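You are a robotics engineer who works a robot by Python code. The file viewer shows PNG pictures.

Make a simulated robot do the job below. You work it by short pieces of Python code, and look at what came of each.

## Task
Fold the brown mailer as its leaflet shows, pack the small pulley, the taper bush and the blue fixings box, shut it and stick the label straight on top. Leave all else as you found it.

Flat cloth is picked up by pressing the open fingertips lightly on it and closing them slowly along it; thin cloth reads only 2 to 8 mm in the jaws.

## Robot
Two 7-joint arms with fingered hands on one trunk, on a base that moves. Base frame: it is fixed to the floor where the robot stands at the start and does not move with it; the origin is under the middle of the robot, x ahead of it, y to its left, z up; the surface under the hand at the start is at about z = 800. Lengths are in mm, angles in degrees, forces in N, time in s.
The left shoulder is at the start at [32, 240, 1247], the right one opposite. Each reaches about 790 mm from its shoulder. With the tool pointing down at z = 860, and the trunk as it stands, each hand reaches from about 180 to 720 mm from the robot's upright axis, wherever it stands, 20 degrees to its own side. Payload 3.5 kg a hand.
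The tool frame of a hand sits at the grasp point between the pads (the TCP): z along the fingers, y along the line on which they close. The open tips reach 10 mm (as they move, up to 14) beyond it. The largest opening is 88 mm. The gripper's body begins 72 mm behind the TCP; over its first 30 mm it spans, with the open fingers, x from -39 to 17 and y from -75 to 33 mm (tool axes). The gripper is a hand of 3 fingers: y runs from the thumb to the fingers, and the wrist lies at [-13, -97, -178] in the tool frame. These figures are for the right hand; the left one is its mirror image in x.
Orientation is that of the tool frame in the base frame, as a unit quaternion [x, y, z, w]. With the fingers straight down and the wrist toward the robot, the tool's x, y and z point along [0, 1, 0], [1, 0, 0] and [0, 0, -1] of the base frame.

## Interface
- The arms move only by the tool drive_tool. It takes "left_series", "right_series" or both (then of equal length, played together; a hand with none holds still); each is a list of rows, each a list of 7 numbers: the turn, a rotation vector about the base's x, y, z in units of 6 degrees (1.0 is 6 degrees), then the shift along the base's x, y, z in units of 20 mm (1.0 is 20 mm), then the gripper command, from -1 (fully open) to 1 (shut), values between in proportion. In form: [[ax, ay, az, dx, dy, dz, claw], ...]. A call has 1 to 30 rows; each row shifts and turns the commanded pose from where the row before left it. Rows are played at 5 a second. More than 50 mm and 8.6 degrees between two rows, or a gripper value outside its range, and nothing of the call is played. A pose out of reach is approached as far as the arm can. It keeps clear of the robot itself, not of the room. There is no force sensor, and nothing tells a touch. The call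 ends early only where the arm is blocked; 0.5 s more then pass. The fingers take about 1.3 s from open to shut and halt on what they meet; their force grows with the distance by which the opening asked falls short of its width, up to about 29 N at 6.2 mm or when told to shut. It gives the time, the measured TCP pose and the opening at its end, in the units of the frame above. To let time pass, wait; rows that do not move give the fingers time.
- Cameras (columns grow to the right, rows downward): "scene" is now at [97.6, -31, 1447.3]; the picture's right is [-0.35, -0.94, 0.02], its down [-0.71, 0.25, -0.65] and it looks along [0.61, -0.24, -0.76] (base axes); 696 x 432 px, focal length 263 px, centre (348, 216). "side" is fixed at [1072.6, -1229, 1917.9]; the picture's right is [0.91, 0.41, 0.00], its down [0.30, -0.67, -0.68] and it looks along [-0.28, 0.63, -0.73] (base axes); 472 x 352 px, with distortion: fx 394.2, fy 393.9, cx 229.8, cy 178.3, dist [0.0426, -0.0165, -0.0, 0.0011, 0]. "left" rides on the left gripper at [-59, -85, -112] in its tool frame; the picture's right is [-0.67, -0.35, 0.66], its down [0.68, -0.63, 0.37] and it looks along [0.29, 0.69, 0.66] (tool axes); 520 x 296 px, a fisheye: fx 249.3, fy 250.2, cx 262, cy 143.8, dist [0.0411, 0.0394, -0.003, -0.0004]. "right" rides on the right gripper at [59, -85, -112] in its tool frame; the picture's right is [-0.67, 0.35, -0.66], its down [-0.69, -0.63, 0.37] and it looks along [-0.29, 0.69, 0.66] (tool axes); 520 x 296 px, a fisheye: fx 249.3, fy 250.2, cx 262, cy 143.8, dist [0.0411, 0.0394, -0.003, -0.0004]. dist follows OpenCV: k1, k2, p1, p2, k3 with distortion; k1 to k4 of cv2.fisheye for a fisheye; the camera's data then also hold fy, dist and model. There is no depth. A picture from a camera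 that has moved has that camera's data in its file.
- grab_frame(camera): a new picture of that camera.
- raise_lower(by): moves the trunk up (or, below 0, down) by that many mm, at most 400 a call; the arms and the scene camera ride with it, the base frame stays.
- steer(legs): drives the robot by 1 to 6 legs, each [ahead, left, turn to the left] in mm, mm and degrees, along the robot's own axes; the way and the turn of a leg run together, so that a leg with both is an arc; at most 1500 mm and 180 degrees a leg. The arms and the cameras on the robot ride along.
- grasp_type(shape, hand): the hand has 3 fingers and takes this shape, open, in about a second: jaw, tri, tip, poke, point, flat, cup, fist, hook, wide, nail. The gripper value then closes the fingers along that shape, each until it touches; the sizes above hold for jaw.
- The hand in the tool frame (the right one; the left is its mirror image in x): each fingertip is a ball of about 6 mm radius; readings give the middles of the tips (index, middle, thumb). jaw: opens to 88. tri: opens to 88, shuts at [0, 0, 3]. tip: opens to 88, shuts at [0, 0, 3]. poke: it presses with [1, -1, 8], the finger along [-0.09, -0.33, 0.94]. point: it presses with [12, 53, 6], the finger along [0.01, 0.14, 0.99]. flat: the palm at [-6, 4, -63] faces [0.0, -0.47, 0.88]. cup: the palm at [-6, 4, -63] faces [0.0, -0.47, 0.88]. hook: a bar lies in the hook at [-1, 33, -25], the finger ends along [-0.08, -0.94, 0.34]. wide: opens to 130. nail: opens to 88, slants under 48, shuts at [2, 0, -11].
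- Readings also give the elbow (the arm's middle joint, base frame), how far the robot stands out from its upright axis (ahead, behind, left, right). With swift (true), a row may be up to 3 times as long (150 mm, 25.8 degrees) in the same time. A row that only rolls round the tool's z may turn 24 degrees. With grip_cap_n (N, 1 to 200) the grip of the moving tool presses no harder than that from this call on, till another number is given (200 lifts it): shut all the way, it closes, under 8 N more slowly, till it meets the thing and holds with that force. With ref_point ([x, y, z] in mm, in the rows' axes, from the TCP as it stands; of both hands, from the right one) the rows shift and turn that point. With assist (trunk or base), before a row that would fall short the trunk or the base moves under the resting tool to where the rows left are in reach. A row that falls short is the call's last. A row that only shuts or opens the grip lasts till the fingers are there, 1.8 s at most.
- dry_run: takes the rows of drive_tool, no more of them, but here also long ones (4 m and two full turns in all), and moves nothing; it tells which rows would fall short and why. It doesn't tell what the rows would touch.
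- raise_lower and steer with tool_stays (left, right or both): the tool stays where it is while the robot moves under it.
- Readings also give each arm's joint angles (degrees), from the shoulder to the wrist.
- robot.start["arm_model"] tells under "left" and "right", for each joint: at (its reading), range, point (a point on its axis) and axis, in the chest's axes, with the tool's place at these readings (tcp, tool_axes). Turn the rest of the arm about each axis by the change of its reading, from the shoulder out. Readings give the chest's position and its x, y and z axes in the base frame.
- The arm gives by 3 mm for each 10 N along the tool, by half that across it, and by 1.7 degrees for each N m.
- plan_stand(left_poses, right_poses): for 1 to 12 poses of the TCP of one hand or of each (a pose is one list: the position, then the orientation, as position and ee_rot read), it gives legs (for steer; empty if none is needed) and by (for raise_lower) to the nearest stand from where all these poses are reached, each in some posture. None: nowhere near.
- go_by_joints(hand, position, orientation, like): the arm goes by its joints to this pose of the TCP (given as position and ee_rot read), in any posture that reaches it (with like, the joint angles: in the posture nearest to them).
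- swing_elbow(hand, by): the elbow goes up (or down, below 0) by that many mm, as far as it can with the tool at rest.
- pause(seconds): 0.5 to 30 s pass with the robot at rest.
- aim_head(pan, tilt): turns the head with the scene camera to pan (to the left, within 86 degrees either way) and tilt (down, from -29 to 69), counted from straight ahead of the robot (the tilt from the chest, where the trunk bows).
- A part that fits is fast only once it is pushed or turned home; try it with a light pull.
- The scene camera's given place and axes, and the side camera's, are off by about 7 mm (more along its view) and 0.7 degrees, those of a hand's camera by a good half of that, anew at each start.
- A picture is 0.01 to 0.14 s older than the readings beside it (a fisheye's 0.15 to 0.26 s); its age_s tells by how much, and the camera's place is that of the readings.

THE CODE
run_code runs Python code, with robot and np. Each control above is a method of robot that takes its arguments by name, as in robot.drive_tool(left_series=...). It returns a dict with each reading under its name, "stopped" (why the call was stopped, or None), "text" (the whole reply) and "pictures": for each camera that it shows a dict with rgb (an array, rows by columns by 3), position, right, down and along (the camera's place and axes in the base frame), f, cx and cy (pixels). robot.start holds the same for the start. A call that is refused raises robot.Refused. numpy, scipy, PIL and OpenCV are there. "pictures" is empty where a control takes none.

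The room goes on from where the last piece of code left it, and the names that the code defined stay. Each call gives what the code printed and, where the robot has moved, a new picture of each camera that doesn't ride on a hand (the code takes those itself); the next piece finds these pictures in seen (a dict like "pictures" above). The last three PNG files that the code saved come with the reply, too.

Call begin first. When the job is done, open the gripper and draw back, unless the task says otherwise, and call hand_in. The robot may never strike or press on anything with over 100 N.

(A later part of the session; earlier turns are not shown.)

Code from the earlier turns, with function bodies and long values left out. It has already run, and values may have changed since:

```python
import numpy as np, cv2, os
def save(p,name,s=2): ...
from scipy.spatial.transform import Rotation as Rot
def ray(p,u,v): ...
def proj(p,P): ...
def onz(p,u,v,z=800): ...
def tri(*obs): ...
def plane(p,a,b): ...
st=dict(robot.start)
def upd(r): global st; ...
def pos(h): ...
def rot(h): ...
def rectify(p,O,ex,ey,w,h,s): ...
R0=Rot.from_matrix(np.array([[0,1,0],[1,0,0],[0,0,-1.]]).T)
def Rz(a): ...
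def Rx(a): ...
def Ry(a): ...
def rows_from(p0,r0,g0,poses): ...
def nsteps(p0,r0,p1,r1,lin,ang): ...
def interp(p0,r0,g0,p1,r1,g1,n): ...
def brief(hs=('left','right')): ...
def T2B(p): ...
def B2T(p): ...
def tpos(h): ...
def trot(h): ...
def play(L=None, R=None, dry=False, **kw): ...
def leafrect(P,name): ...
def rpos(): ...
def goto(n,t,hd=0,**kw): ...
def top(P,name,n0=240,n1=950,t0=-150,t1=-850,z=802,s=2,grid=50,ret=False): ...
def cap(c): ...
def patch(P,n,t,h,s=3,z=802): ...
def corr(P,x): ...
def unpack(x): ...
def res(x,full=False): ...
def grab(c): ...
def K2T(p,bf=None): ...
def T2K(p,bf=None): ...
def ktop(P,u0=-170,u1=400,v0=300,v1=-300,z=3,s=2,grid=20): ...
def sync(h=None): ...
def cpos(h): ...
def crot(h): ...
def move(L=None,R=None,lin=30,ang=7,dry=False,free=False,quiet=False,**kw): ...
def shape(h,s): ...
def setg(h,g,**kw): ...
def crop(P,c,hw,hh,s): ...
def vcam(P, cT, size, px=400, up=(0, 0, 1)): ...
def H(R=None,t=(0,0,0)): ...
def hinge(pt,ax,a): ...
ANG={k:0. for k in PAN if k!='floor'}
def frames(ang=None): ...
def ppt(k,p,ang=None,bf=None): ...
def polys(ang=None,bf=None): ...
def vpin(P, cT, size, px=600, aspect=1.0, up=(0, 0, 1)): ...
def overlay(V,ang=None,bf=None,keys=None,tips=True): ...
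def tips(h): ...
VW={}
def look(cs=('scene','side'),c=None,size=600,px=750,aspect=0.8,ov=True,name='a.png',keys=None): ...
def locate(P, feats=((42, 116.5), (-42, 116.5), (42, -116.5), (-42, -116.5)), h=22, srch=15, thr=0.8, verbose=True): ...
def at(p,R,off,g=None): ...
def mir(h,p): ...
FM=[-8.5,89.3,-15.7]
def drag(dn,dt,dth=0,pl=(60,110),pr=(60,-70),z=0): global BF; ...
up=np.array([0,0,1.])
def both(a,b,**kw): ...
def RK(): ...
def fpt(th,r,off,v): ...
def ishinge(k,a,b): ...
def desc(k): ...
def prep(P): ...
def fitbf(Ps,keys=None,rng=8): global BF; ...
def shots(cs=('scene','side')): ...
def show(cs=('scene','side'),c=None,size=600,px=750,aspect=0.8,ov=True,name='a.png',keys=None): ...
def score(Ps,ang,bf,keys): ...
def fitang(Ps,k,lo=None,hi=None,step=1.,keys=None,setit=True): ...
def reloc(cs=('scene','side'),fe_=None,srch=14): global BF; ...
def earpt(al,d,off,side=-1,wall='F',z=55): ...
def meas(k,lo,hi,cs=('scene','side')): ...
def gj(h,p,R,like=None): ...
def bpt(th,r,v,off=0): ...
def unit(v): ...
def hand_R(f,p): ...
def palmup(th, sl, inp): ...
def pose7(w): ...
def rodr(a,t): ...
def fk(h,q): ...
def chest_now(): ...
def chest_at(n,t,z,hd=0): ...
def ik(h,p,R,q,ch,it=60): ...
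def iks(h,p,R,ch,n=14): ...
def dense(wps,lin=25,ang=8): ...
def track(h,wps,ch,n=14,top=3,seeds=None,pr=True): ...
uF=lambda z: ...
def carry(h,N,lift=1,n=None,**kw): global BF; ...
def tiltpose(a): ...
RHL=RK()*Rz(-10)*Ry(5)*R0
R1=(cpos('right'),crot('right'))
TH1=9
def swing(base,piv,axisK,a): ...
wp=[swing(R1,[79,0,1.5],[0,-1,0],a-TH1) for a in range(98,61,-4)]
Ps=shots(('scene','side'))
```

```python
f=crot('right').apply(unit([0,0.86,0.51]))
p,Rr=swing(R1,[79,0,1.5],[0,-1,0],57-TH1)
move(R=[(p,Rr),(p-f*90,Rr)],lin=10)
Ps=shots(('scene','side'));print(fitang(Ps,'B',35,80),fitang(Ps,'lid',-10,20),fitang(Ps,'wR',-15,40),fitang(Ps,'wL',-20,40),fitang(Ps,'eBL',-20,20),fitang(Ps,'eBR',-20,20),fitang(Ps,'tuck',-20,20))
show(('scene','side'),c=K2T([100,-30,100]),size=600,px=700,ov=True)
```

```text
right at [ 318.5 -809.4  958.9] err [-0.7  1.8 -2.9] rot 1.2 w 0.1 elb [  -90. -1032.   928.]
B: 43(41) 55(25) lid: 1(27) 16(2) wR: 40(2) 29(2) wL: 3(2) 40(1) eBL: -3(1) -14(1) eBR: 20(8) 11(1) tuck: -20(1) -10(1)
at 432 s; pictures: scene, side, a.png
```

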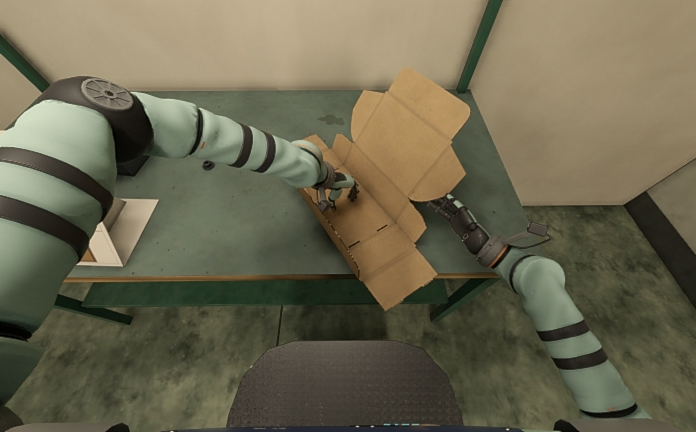

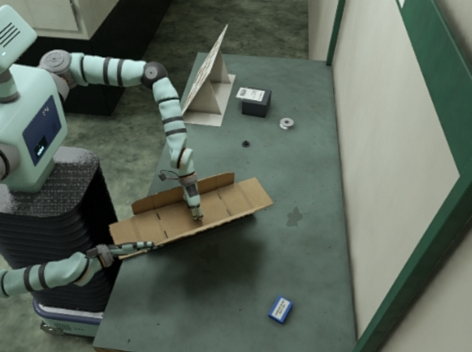

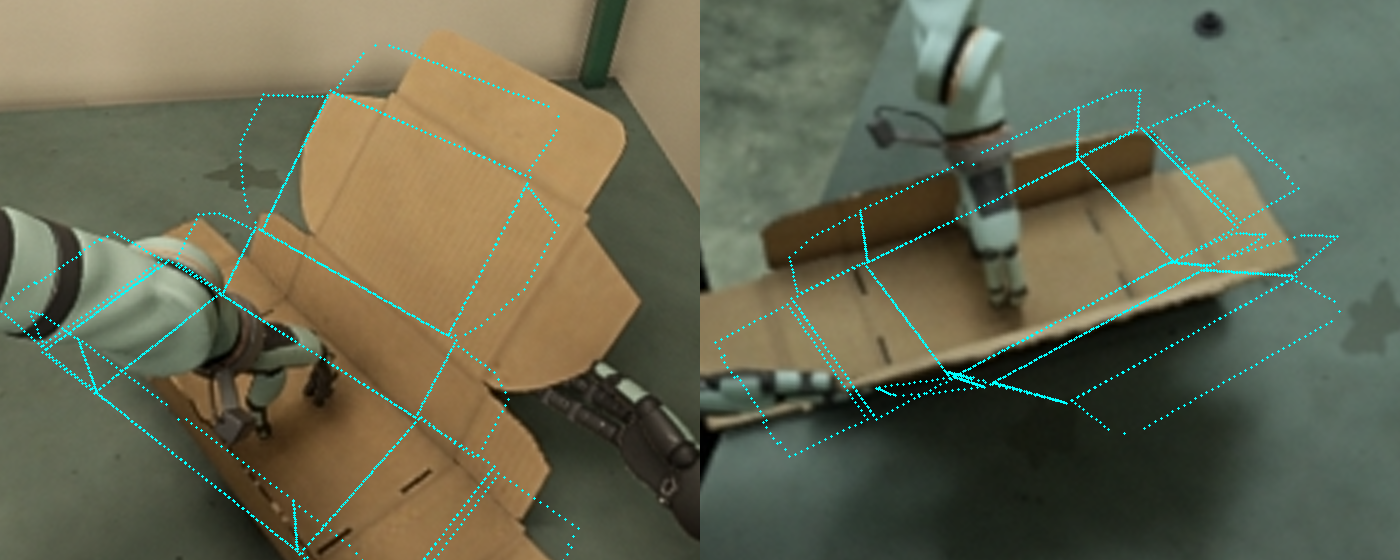

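```python
def vz(cam,x,y,z=803,off=0): return B2T(onz(VW[cam],x-off,y,z))
def bf_from(pairs):
    A=np.array([p[0] for p in pairs],float);B=np.array([p[1][:2] for p in pairs],float);a=A-A.mean(0);b=B-B.mean(0)
    th=np.degrees(np.arctan2((a[:,0]*b[:,1]-a[:,1]*b[:,0]).sum(),(a*b).sum()))
    t=B.mean(0)-Rz(th).apply([*A.mean(0),0])[:2];return np.array([t[0],t[1],th])
BF=bf_from([((42,-116.5),vz('scene',416,481)),((-42,-116.5),vz('scene',334,541)),((-42,116.5),vz('side',1093,220,off=700)),((42,116.5),vz('side',1122,281,off=700))]);print(BF)
for k in ('wR','wL','eBL','eBR','tuck','lid'): ANG[k]=0
ANG['B']=57
Ps=shots(('scene','side','right'));print(fitbf(Ps[:2],['floor','oL','iL','oR','iR','F','eFL','eFR']))
def fitall(Ps,ks,rng=15):
    return ' | '.join(fitang(Ps,k,ANG[k]-rng,ANG[k]+rng) for k in ks)
print(fitall(Ps[:2],['F','B','lid','wR','wL','eBL','eBR','tuck']))
print(T2K(tips('right')),T2K(tips('left')),st['right_fingertips'])
show(('scene','right'),c=tips('right')[0],size=[600,200],px=700,ov=True)
```

```text
[ 437.62 -633.19  -56.44]
[ 437.12 -634.44  -57.63]
F: 91(35) 79(6) | B: 57(173) | lid: 0(122) 15(-5) | wR: 14(9) -7(0) | wL: 4(6) 14(4) | eBL: 5(8) 12(0) | eBR: 8(5) | tuck: -8(9) -2(7)
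[[ 141.69 -148.89  109.81]
 [ 129.77 -143.59   92.96]
 [ 148.56 -181.    135.22]] [[ 24.25  -4.86  12.97]
 [ 24.1   10.17  12.06]
 [-31.7   -4.23  17.62]] [[10.2, 84.0, -23.8], [-8.9, 92.2, -19.1], [27.1, 49.9, -40.4]]
at 432 s; pictures: a.png
```

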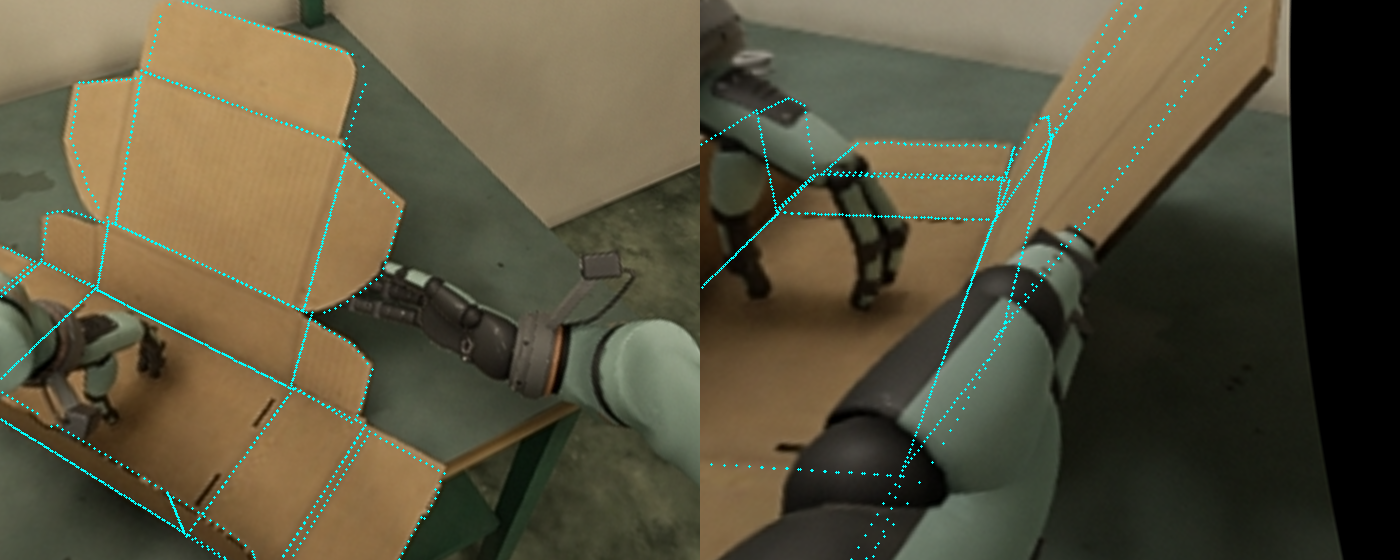

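```python
Ps=shots(('scene','side','right','left'))
c=tips('right')[2]
show(('scene','right','left','side'),c=c,size=[120,90,160,160],px=600,ov=False)
Tm=frames({'wR':5});print((np.linalg.inv(Tm['wR'])@np.c_[T2K(tips('right')),np.ones(3)].T).T)
print(cpos('right'),tpos('right'))
```

```text
[[ 203.98 -149.31    4.63    1.  ]
 [ 183.36 -144.1     5.9     1.  ]
 [ 229.03 -182.      9.88    1.  ]]
[ 319.25 -811.25  961.85] [ 318.52 -809.43  958.9 ]
at 432 s; pictures: a.png
```

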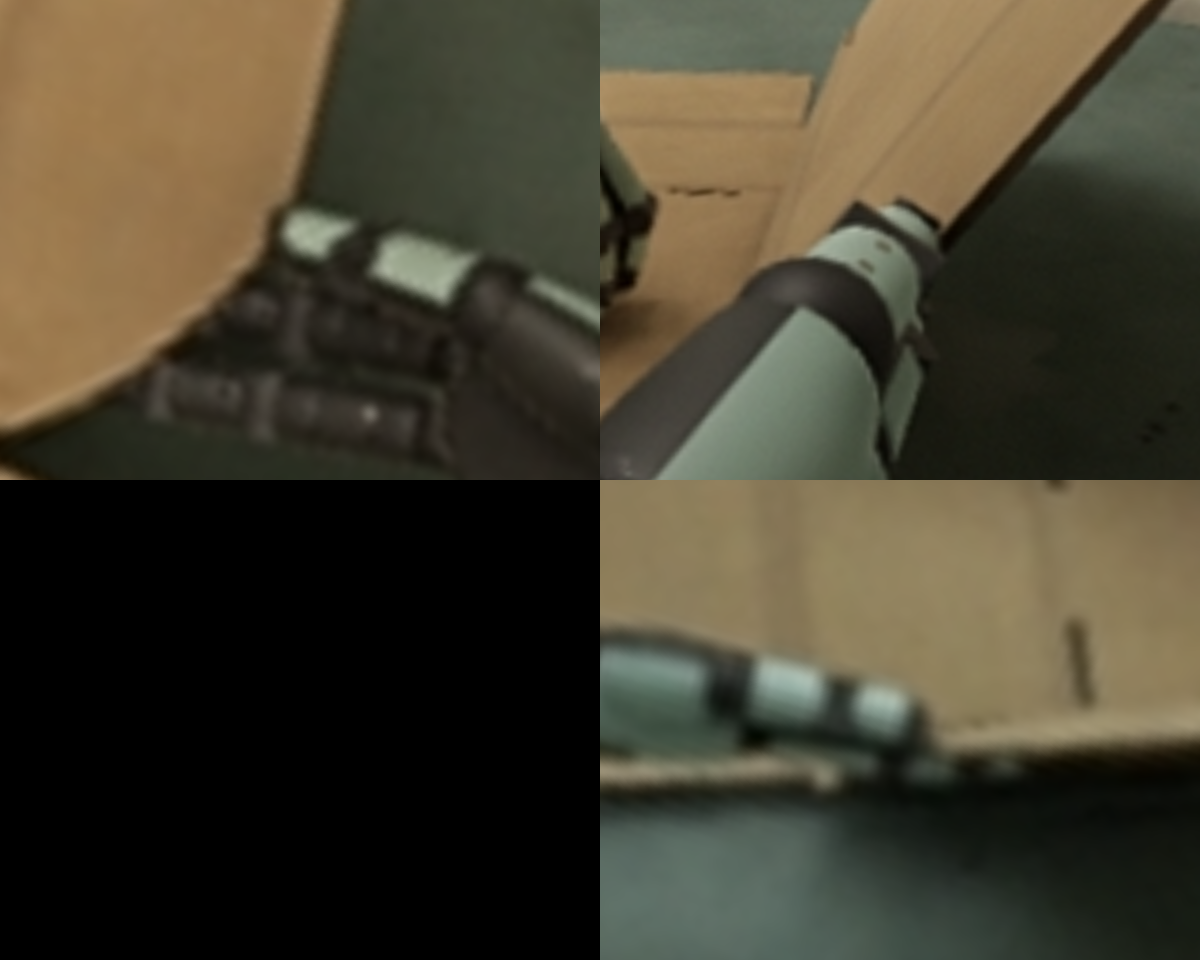

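```python
THB=np.array([31,48.5,-40])
pt=tpos('right')+trot('right').apply(THB)
Rr=crot('right')
move(R=[at(pt,Rr*Rx(-a),THB) for a in (0,6,12,18,24)],ang=4)
print(st['right_fingertips'],T2K(tips('left')))
Ps=shots(('scene','side','right'))
show(('scene','right'),c=tips('right')[2],size=[200,120],px=600,ov=False)
```

```text
right at [ 341.1 -796.3  952.4] err [ 1.2 -2.2 -0.2] rot 0.3 w 80.6 elb [ -95. -951.  896.]
[[10.2, 80.3, -21.2], [-9.2, 88.7, -16.6], [33.1, 48.5, -38.6]] [[ 24.15  -1.26   9.66]
 [ 22.56  12.95   9.45]
 [-31.89  -1.06  14.5 ]]
at 435 s; pictures: scene, side, a.png
```

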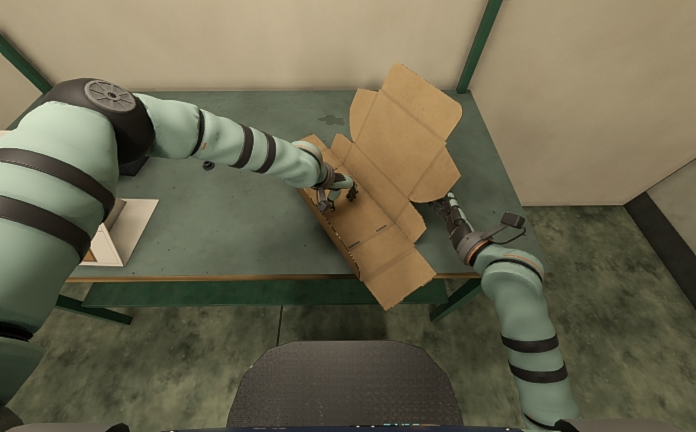

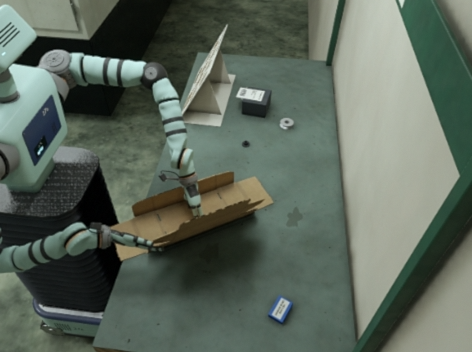

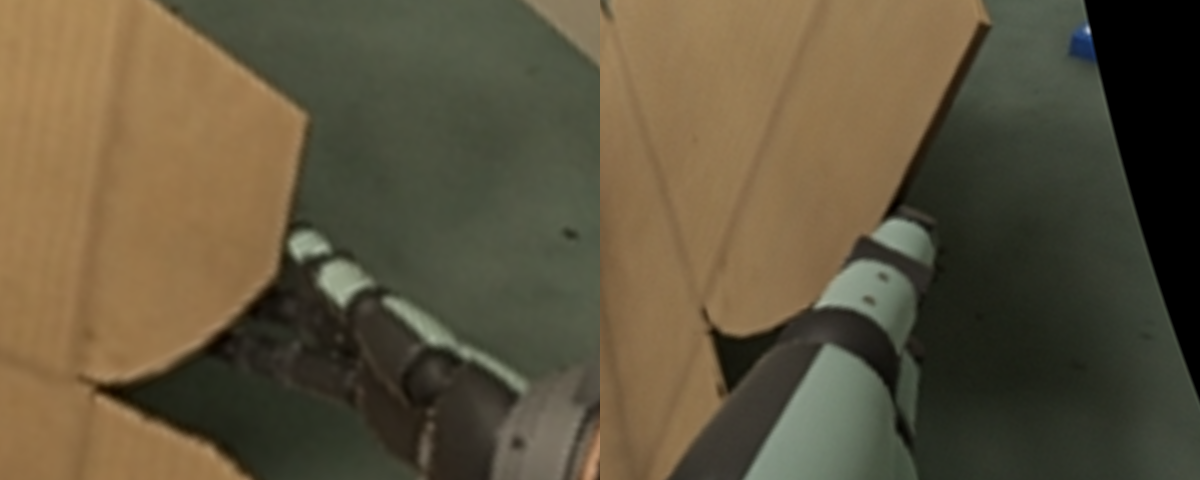

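```python
move(R=[(cpos('right')+RK().apply([8,-70,-5]),)],lin=10)
BASE=['floor','oL','iL','oR','iR','F','eFL','eFR']
for k in ('wR','wL','eBL','eBR','tuck','lid'): ANG[k]=0
Ps=shots(('scene','side'));print(fitbf(Ps,BASE,rng=5));print(fitall(Ps,['B','lid','wR','wL','eBL','eBR','tuck'],12))
def behind(th,v,off=8,r=52): return at(bpt(th,r,v,off),palmup(th,-12,-25),FM)
path=[behind(64,-260,30),behind(64,-65,22),behind(64,-65),behind(90,-65),behind(115,-65),behind(142,-65)]
track('right',[(tpos('right'),trot('right'))]+path,chest_now(),seeds=[np.array(st['right_joint angles'])])
move(R=path,dry=True,lin=60,ang=15)
```

```text
right at [ 285.7 -839.5  949. ] err [ 0.6 -1.2  1.4] rot 0.1 w 80.6 elb [-161. -996.  930.]
[ 436.37 -633.94  -57.03]
B: 56(145) 45(-94) | lid: 0(70) 7(63) | wR: 12(7) 3(5) | wL: 12(9) 1(5) | eBL: 12(5) 1(5) | eBR: 2(10) | tuck: 12(24) -1(5)
True 4 q0 [-22.  23.  -2. 136.  57. -43. 116.] q1 [ 15.  32. -38. 119.  37. -66.  81.] elb [ -162. -1110.   929.] [  64. -997. 1007.]
every row is in reach
right fingertips at the last pose, as now bent (base frame): [[575.0, -555.0, 855.0], [587.0, -566.0, 841.0], [539.0, -555.0, 884.0]]
at 437 s; pictures: scene, side
```

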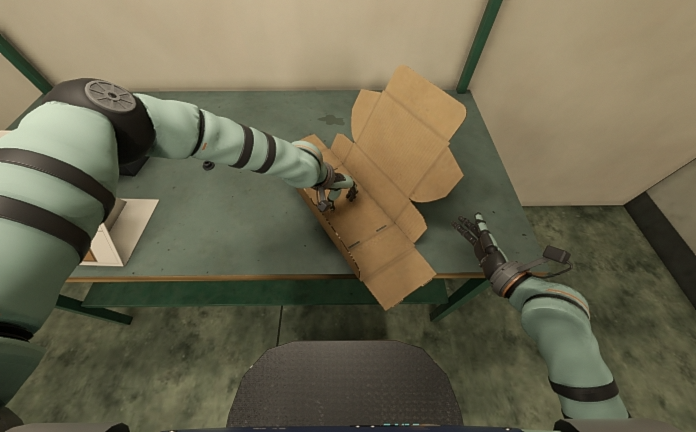

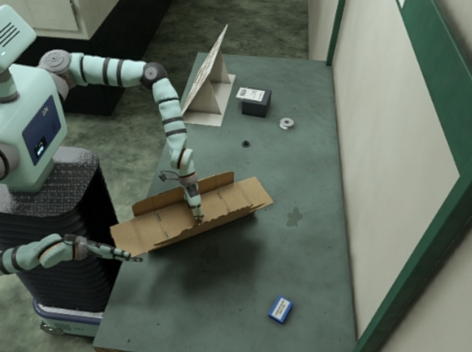

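```python
for k in ('wR','wL','eBL','eBR','tuck','lid'): ANG[k]=0
show(('scene','side'),c=K2T([100,0,100]),size=600,px=600,ov=True,name='b.png')
move(R=[behind(56,-280,26)],free=True)
move(R=[behind(56,-60,22)],lin=20)
move(L=[(cpos('left')-up*1.5,)],quiet=True)
move(R=[behind(th,-60) for th in range(56,113,4)],lin=12)
Ps=shots(('scene','side'));print(fitbf(Ps,['floor','oL','iL','oR','iR'],rng=6));ANG['B']=110;print(fitall(Ps,['B','lid'],12))
show(('scene','side'),c=K2T([50,0,100]),size=600,px=700,ov=True)
```

```text
right at [ 206.4 -923.5  888. ] err [-1.1 -2.  -0.6] rot 0.2 w 80.6 elb [  -98. -1072.   953.]
right at [ 390.5 -798.5  891.1] err [0.2 0.5 0.2] rot 0.1 w 80.6 elb [  74. -993.  927.]
left at [ 436.4 -631.2  814.7] err [ 2.6 -1.8  8.2] rot 1.2 w 44.0 elb [ 273. -375. 1193.]
right at [ 334.  -714.8  873.2] err [-0.6 -1.5 -1.6] rot 0.6 w 80.6 elb [   25. -1006.   920.]
[ 439.27 -633.94  -57.03]
B: 106(99) | lid: 1(80)
at 447 s; pictures: scene, side, b.png, a.png
```

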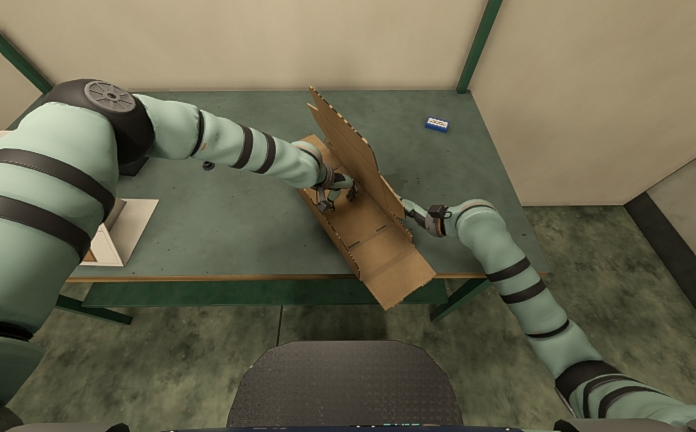

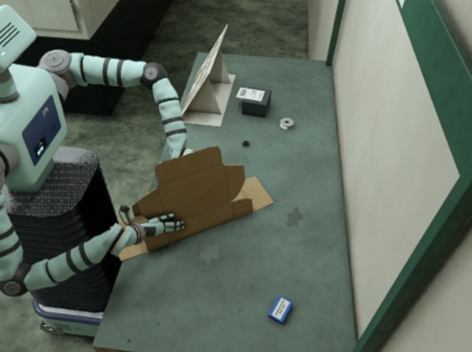

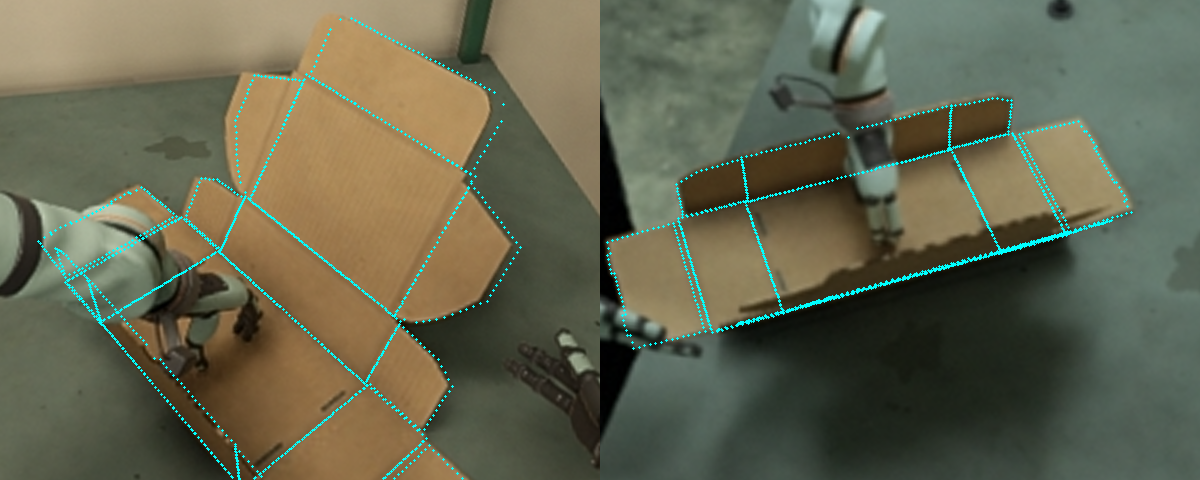

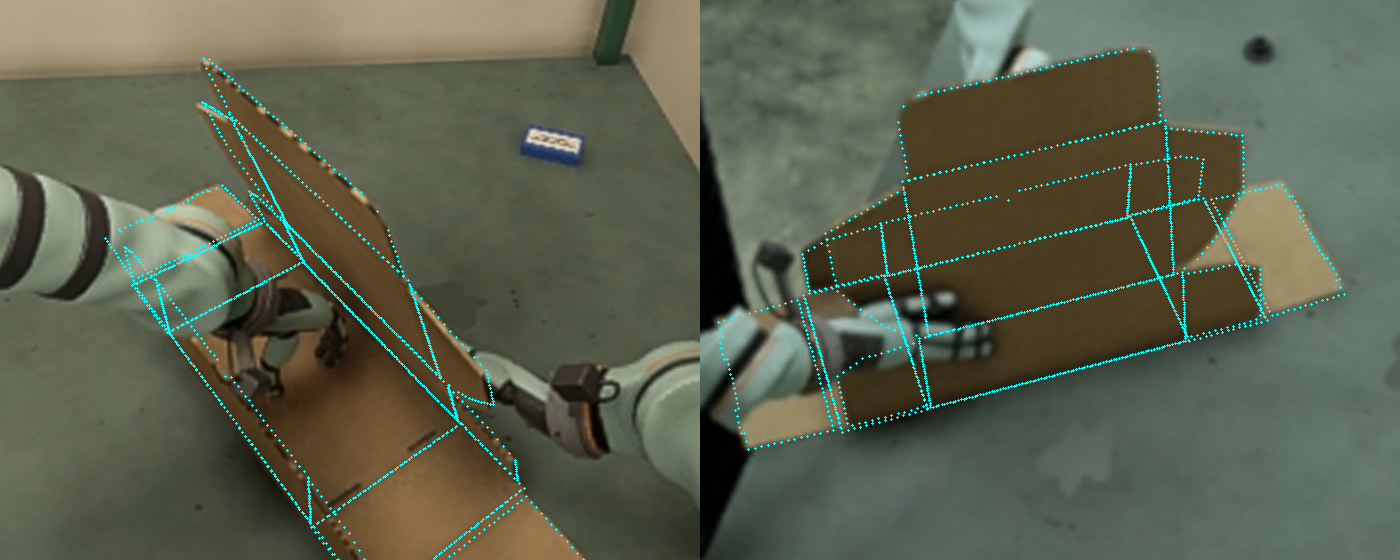

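```python
BF=np.array([437.5,-634,-57.03])
move(R=[behind(th,-60) for th in range(108,63,-4)],lin=15,quiet=True)
move(L=[(cpos('left')+up*30,),(K2T([-10,-20,115]),),(K2T([-170,-20,115]),RK()*Rz(10)*R0)],free=True)
shape('left','flat')
Ps=shots(('scene','side'));print(fitbf(Ps,['floor','oL','iL','oR','iR'],rng=4));ANG['B']=70;print(fitall(Ps,['B','F'],15))
RS=RK()*Rz(8)*Ry(-3)*R0
move(L=[at(K2T([-110,-45,60]),RS,mir('left',FM)),at(K2T([-100,-45,15]),RS,mir('left',FM))],free=True)
move(L=[at(K2T([-88,-45,9]),RS,mir('left',FM))],lin=6)
move(R=[behind(th,-55) for th in range(68,129,4)],lin=12)
Ps=shots(('scene','side'));print(fitbf(Ps,['oL','iL','oR','iR'],rng=6));ANG['B']=122;print(fitall(Ps,['B','lid'],15))
show(('scene','side'),c=K2T([0,0,80]),size=600,px=700,ov=True)
```

```text
left at [ 328.8 -500.9  915.8] err [0.6 1.3 0.8] rot 0.5 w 43.9 elb [ 187. -200. 1258.]
[ 438.5  -631.1   -56.64]
B: 66(181) 56(19) | F: 91(49) 78(-4)
left at [ 280.3 -510.1  790.8] err [-0.9  1.5 -3.8] rot 0.4 w 80.3 elb [ 174. -192. 1134.]
left at [ 288.9 -523.9  788.4] err [ 1.1 -2.3 -0.2] rot 0.2 w 80.3 elb [ 182. -201. 1126.]
right at [ 334.2 -694.8  853.3] err [ 2.4 -1.2  0.1] rot 0.3 w 0.0 elb [  24. -994.  911.]
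[ 439.25 -628.4   -55.41]
B: 116(36) 125(19) | lid: 12(48) 2(28)
at 459 s; pictures: scene, side, a.png
```

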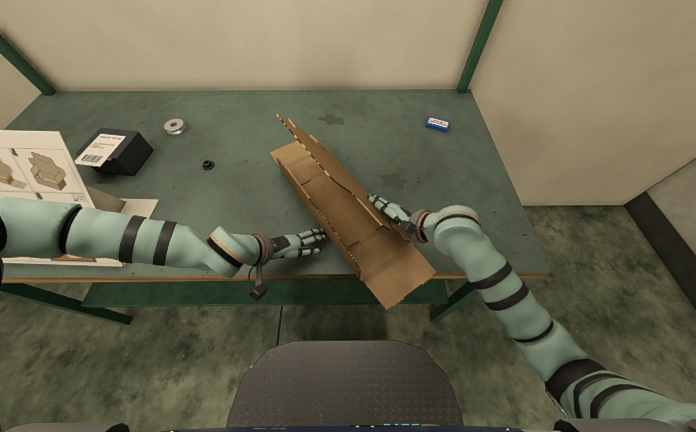

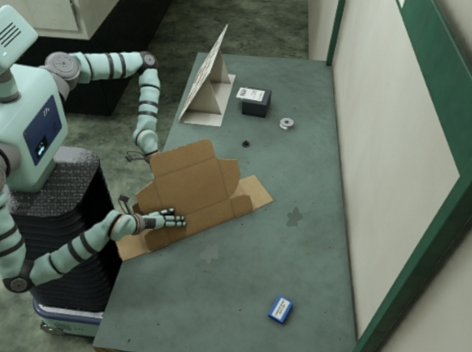

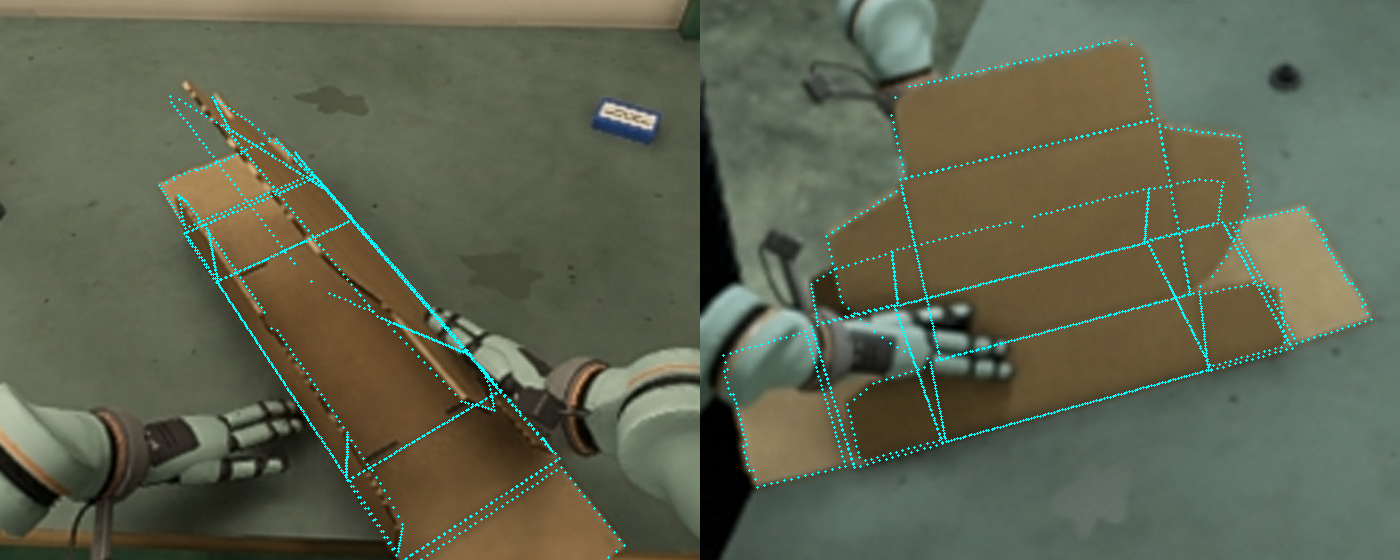

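```python
ANG['lid']=0;print(fitang(Ps,'B',110,135))
move(R=[behind(th,-55) for th in range(131,142,3)],lin=10)
Ps=shots(('scene','side'));print(fitbf(Ps,['oL','iL','oR','iR'],rng=4));print(fitang(Ps,'B',125,150),fitang(Ps[:1],'B',125,150,setit=False),fitang(Ps[1:],'B',125,150,setit=False))
show(('scene','side'),c=K2T([0,0,80]),size=600,px=700,ov=True)
```

```text
B: 117(38) 126(17)
right at [ 329.8 -688.   835.8] err [ 0.9 -2.1  1.5] rot 0.5 w 80.8 elb [  17. -976.  907.]
[ 437.7  -628.9   -55.65]
B: 133(54) 145(22) B: 133(47) 145(44) B: 129(13)
at 461 s; pictures: scene, side, a.png
```

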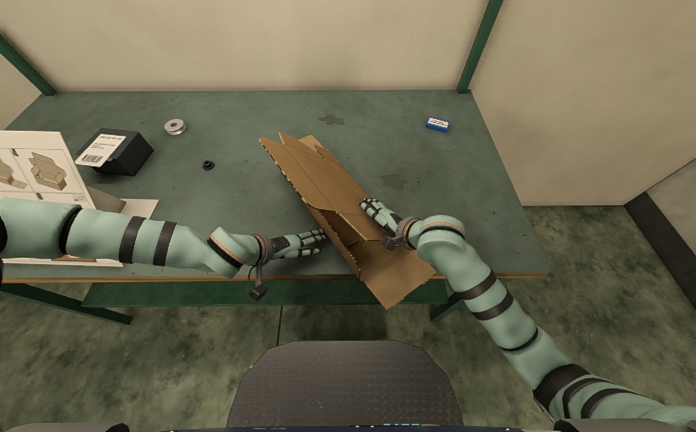

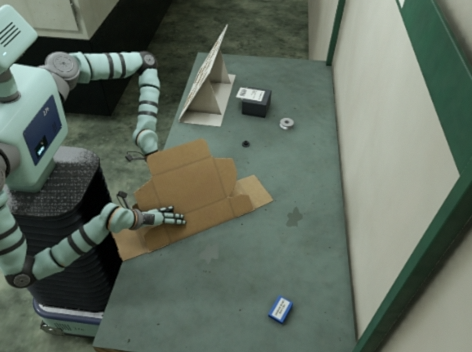

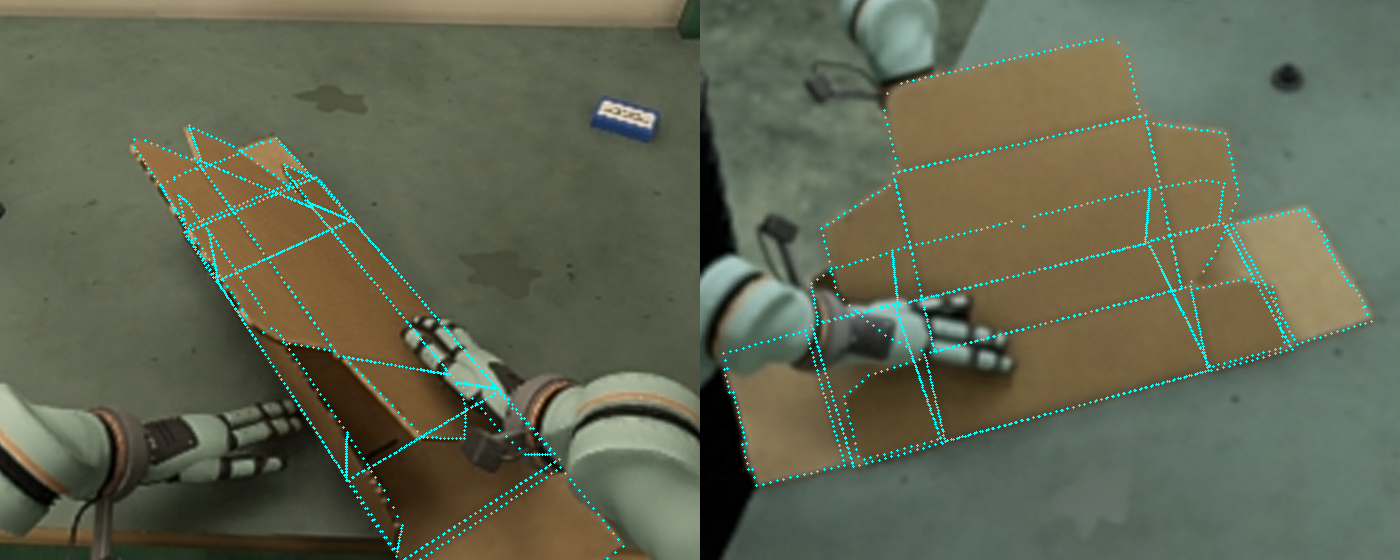

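```python
move(R=[behind(th,-55) for th in (143,146,148.5)],lin=10)
Ps=shots(('scene','side'));print(fitang(Ps,'B',135,150))
move(R=[behind(th,-55) for th in range(145,74,-4)],lin=12,quiet=True)
move(R=[behind(75,-70,25),behind(75,-270,35)],lin=25,free=True)
Ps=shots(('scene','side'));ANG['B']=90;print(fitbf(Ps,['floor','oL','iL','oR','iR'],rng=4));print(fitall(Ps,['B','lid','F','eBL','eBR','wL','wR'],15))
show(('scene','side'),c=K2T([30,0,100]),size=600,px=700,ov=True)
```

```text
right at [ 328.8 -685.2  823.4] err [ 3.9 -2.4  3.4] rot 1.2 w 0.0 elb [   8. -963.  899.]
B: 143(115)
right at [ 212.7 -899.4  894.8] err [ 0.9 -1.   1. ] rot 0.3 w 80.7 elb [ -106. -1082.   967.]
[ 441.95 -632.35  -56.13]
B: 105(100) 92(10) | lid: 5(93) | F: 89(34) 76(0) | eBL: 6(10) | eBR: 1(10) | wL: 2(14) | wR: 1(13)
at 470 s; pictures: scene, side, a.png
```

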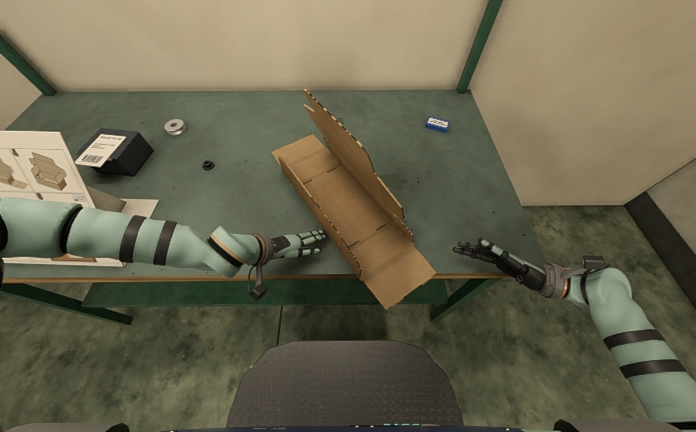

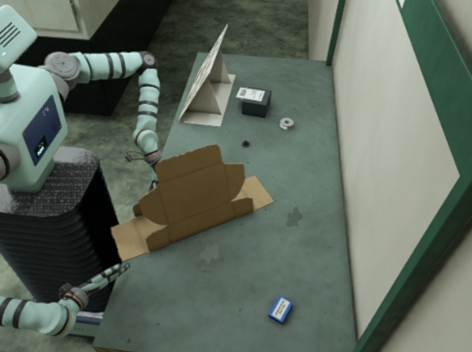

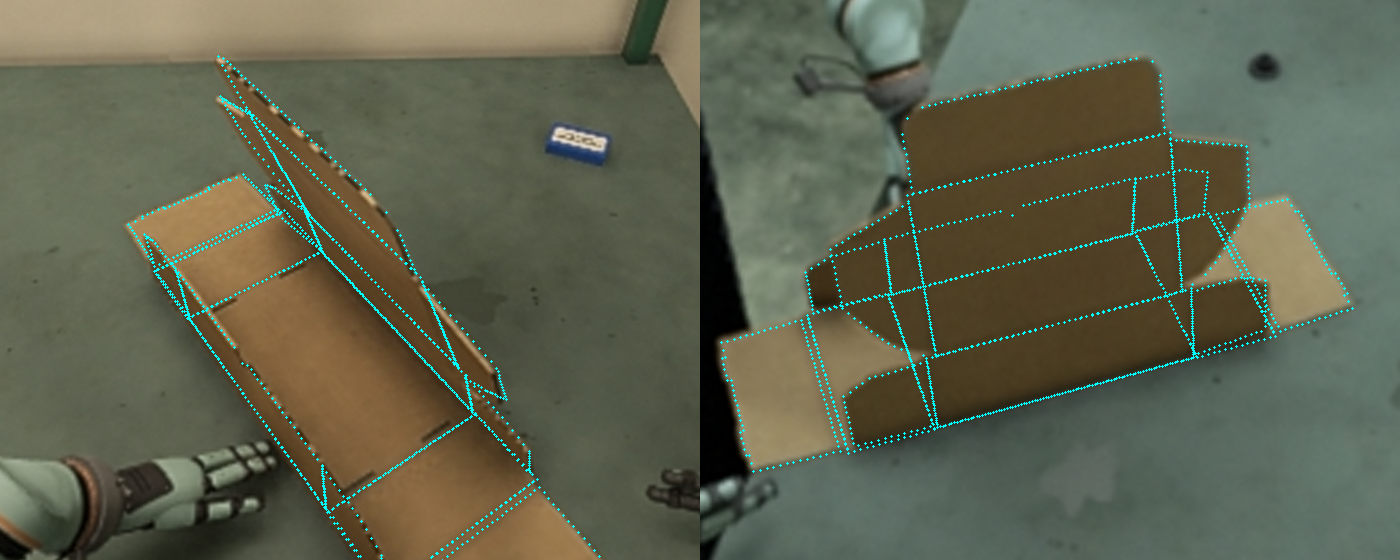

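```python
for k in ('wR','wL','eBL','eBR','tuck','lid'): ANG[k]=0
print(fitang(Ps,'B',100,115))
BF=np.array([440.5,-631.5,-56.1])
move(L=[at(K2T([-130,-20,60]),RS,mir('left',FM)),(K2T([-170,10,130]),RK()*R0)],quiet=True,free=True)
shape('left','jaw')
move(L=[(K2T([-150,10,105]),RK()*R0,0.1),(K2T([-18,10,105]),),(K2T([-15,10,35]),)],free=True,lin=20)
move(L=[(K2T([0,10,22]),RK()*R0,-0.6),(K2T([0,10,20]),RK()*R0,-1)],lin=10,quiet=True)
Ps=shots(('scene','side'));print(fitbf(Ps,['floor','oL','iL','oR','iR'],rng=4),fitang(Ps,'B',80,115))
move(L=[(K2T([13,10,18]),)],lin=5)
Ps=shots(('scene','side'));print(fitbf(Ps,['floor','oL','iL','oR','iR'],rng=4),fitang(Ps,'B',80,115))
show(('scene','side'),c=K2T([30,0,100]),size=600,px=600,ov=True)
```

```text
B: 108(71)
left at [ 440.5 -617.   833.5] err [ 0.1 -3.6 -1.5] rot 0.3 w 39.2 elb [ 274. -384. 1233.]
[ 441.5  -632.55  -56.25] B: 106(141) 81(-46)
left at [ 456.2 -637.5  818. ] err [-0.8  0.3  0. ] rot 0.4 w 87.0 elb [ 276. -428. 1221.]
[ 441.5  -634.2   -56.25] B: 98(141) 115(-19)
at 480 s; pictures: scene, side, a.png
```

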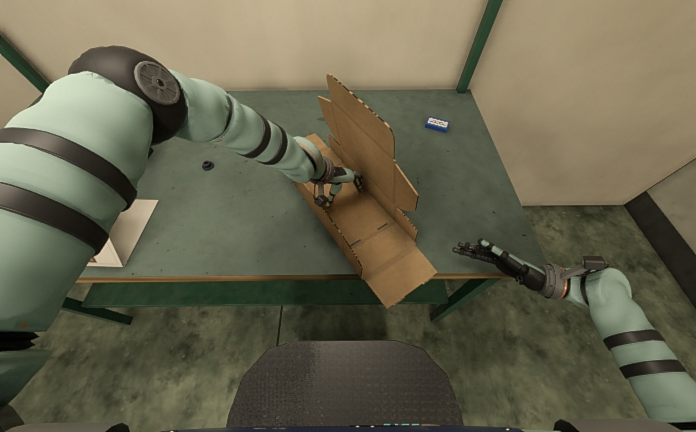

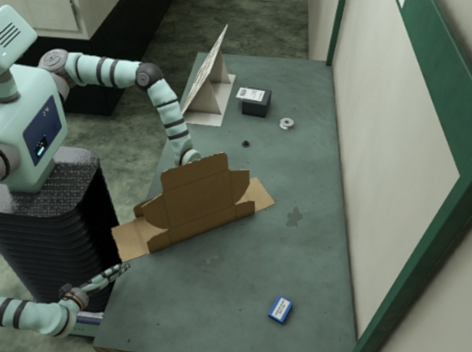

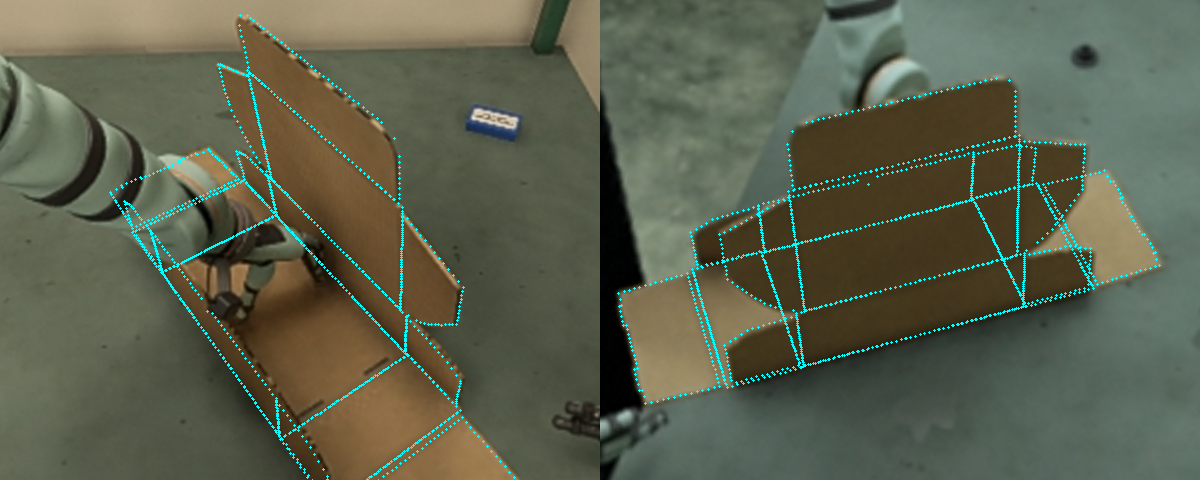

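```python
k0=T2K(cpos('left'));print(k0)
move(L=[(K2T([k0[0],k0[1],9]),)],lin=5)
move(L=[(K2T([k0[0]+7,k0[1],9]),)],lin=3)
Ps=shots(('scene','side'));print(fitbf(Ps,['floor','oL','iL','oR','iR'],rng=4),fitang(Ps,'B',80,110),T2K(tips('left')))
def flatR(yaw,slope=40,roll=0): return RK()*Rz(yaw)*Ry(slope-30.7)*R0*Rot.from_rotvec(np.radians(roll)*unit([0,.86,.51]))
FI=[10,80.5,-20.5]
def earway(h,wall,side,al,yaw,slope=40,d=52,z=38,off=7.5,th=90):
    sg=1 if wall=='F' else -1;a=np.radians(al)
    e=np.array([sg*np.sin(a),side*np.cos(a),0]);n=np.array([-sg*np.cos(a),side*np.sin(a),0]) # outward normal
    R=flatR(yaw,slope);Rk=RK().inv()*R
    T2=np.array([Rk.apply(mir(h,FM)),Rk.apply(mir(h,FI))]);dn=T2@n;w=np.exp(-(dn-dn.min())/4);w/=w.sum();c=w@T2
    hp=np.array([-sg*79,side*120,0.])
    p=hp+e*(d-c@e)+n*(off-dn.min())+np.array([0,0,z-T2[0,2]])
    return (K2T(p),R)
pB=[earway('right','B',-1,0,145,off=25,z=130),earway('right','B',-1,0,145,off=25)]+[earway('right','B',-1,a,np.interp(a,[0,90,140],[145,95,70])) for a in range(0,141,20)]
track('right',pB,chest_now(),top=2)
move(R=[(K2T([130,-300,160]),flatR(110))]+pB,dry=True,lin=100,ang=25)
```

```text
[11.63 10.92 18.  ]
left at [ 456.2 -638.5  812.4] err [-0.8 -0.7  3.4] rot 0.5 w 86.1 elb [ 276. -431. 1212.]
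left at [ 461.3 -644.1  812.6] err [ 0.4 -0.4  3.6] rot 0.8 w 87.0 elb [ 274. -438. 1211.]
[ 442.45 -637.05  -56.41] B: 94(172) 103(0) [[ 63.82   7.08  10.35]
 [ 65.42  21.4    9.28]
 [-33.04  11.65  10.99]]
True 19 q0 [  36.   53.  -19.  100.  121. -112.  -16.] q1 [  20.   17.  -32.  119.   50. -119.   71.] elb [   38. -1097.   910.] [ 123. -950. 1046.]
True 17 q0 [ 53.  71. -52. 101. 126. -81. -31.] q1 [  43.   41.  -59.  120.   60. -102.   95.] elb [  106. -1134.  1009.] [  156. -1032.  1147.]
every row is in reach
right fingertips at the last pose, as now bent (base frame): [[563.0, -567.0, 843.0], [579.0, -579.0, 838.0], [525.0, -561.0, 868.0]]
at 482 s; pictures: scene, side
```

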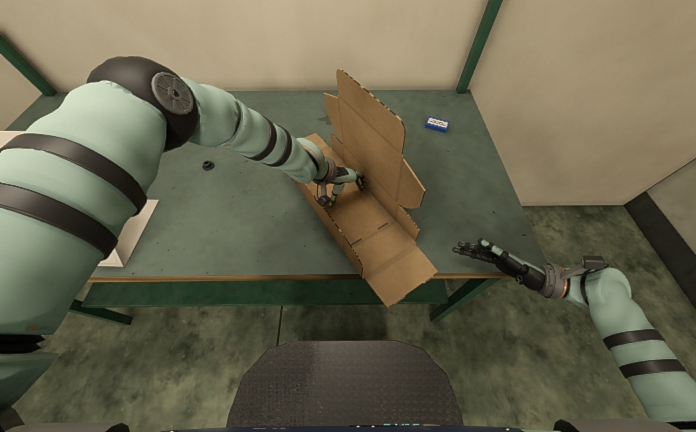

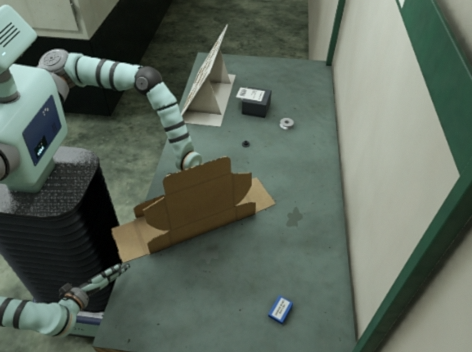

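```python
move(L=[(cpos('left')+RK().apply([6,0,0]),)],lin=3)
Ps=shots(('scene','side'));print(fitbf(Ps,['floor','oL','iL','oR','iR'],rng=4),fitang(Ps,'B',80,110),T2K(tips('left')))
move(R=[(K2T([130,-300,160]),flatR(110)),earway('right','B',-1,0,145,off=30,z=110),earway('right','B',-1,0,145,off=25)],free=True)
yB=lambda a:np.interp(a,[0,90,140],[145,95,70])
move(R=[earway('right','B',-1,a,yB(a)) for a in range(0,61,5)],lin=10)
Ps=shots(('scene','side','right'));print(fitbf(Ps[:2],['floor','oL','iL','oR','iR'],rng=6),fitang(Ps[:2],'B',80,110),fitang(Ps,'eBR',20,80))
show(('scene','right'),c=K2T([50,-130,40]),size=[400,250],px=600,ov=True)
```

```text
left at [ 464.8 -650.7  811.7] err [ 0.6 -2.1  2.7] rot 0.8 w 87.0 elb [ 270. -451. 1210.]
[ 447.95 -641.3   -57.1 ] B: 91(202) 110(3) [[ 64.72   5.     9.51]
 [ 68.12  18.77   9.92]
 [-32.19   8.23  10.05]]
right at [ 362.6 -905.5  834.6] err [ 0.   2.4 -2.3] rot 0.3 w 80.7 elb [   95. -1043.   970.]
right at [ 283.9 -826.6  836.9] err [-0.7  0.  -0. ] rot 0.5 w 80.7 elb [   23. -1021.   926.]
[ 446.5 -641.8  -57.1] B: 91(187) 102(10) eBR: 62(30) 72(16)
at 491 s; pictures: scene, side, a.png
```

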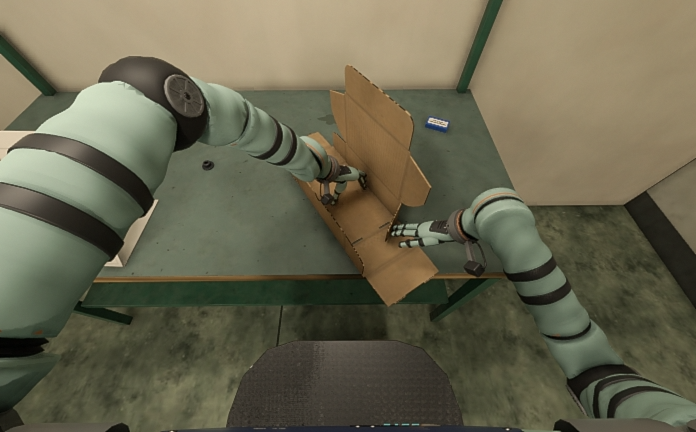

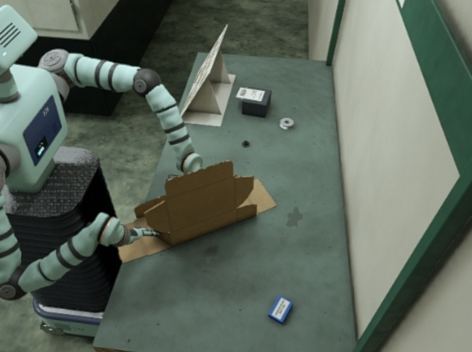

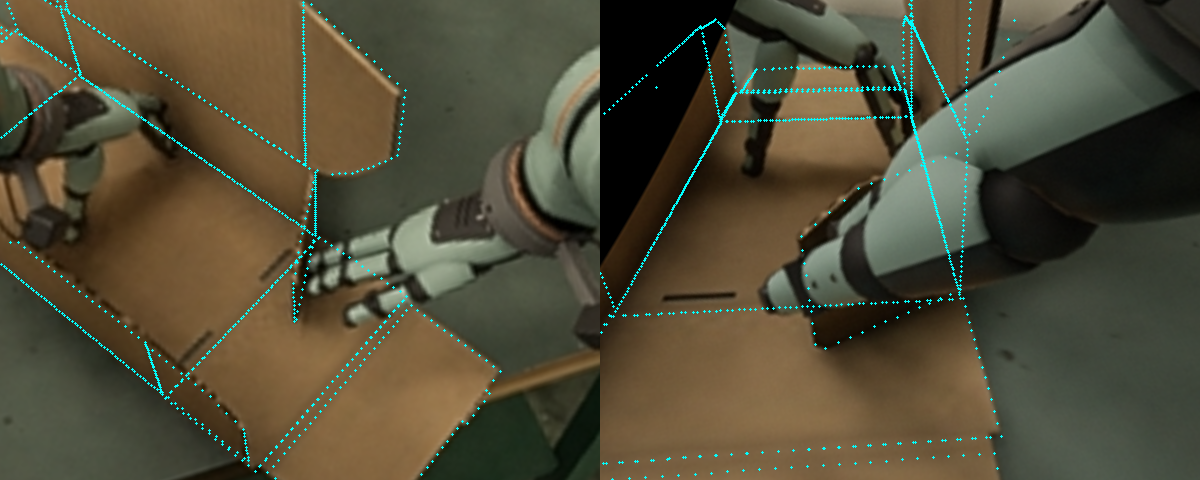

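```python
move(R=[earway('right','B',-1,a,yB(a)) for a in range(65,139,5)]+[earway('right','B',-1,138,yB(138))],lin=10)
FL=['floor','oL','iL','oR','iR']
Ps=shots(('scene','side','right'));ANG['eBR']=130;print(fitbf(Ps[:2],FL,rng=6),fitang(Ps[:2],'B',65,100),fitang(Ps,'eBR',105,150))
show(('scene','right'),c=K2T([50,-100,40]),size=[400,250],px=600,ov=True,name='b.png')
move(R=[earway('right','B',-1,a,yB(a)) for a in range(130,69,-10)]+[earway('right','B',-1,70,yB(70),off=30,z=60)],lin=15,quiet=True)
Ps=shots(('scene','side','right'));ANG['eBR']=90;print(fitbf(Ps[:2],FL,rng=4),fitang(Ps[:2],'B',75,100),fitang(Ps,'eBR',65,115))
show(('scene','right'),c=K2T([50,-100,40]),size=[400,250],px=600,ov=True)
```

```text
right at [ 304.7 -735.8  838.2] err [-0.1 -0.9  1.3] rot 0.2 w 80.7 elb [  47. -928.  898.]
[ 446.7  -642.55  -57.18] B: 89(189) 65(17) eBR: 137(17) 150(1)
[ 447.25 -641.25  -56.73] B: 91(177) eBR: 91(23) 115(-13)
at 498 s; pictures: scene, side, b.png, a.png
```

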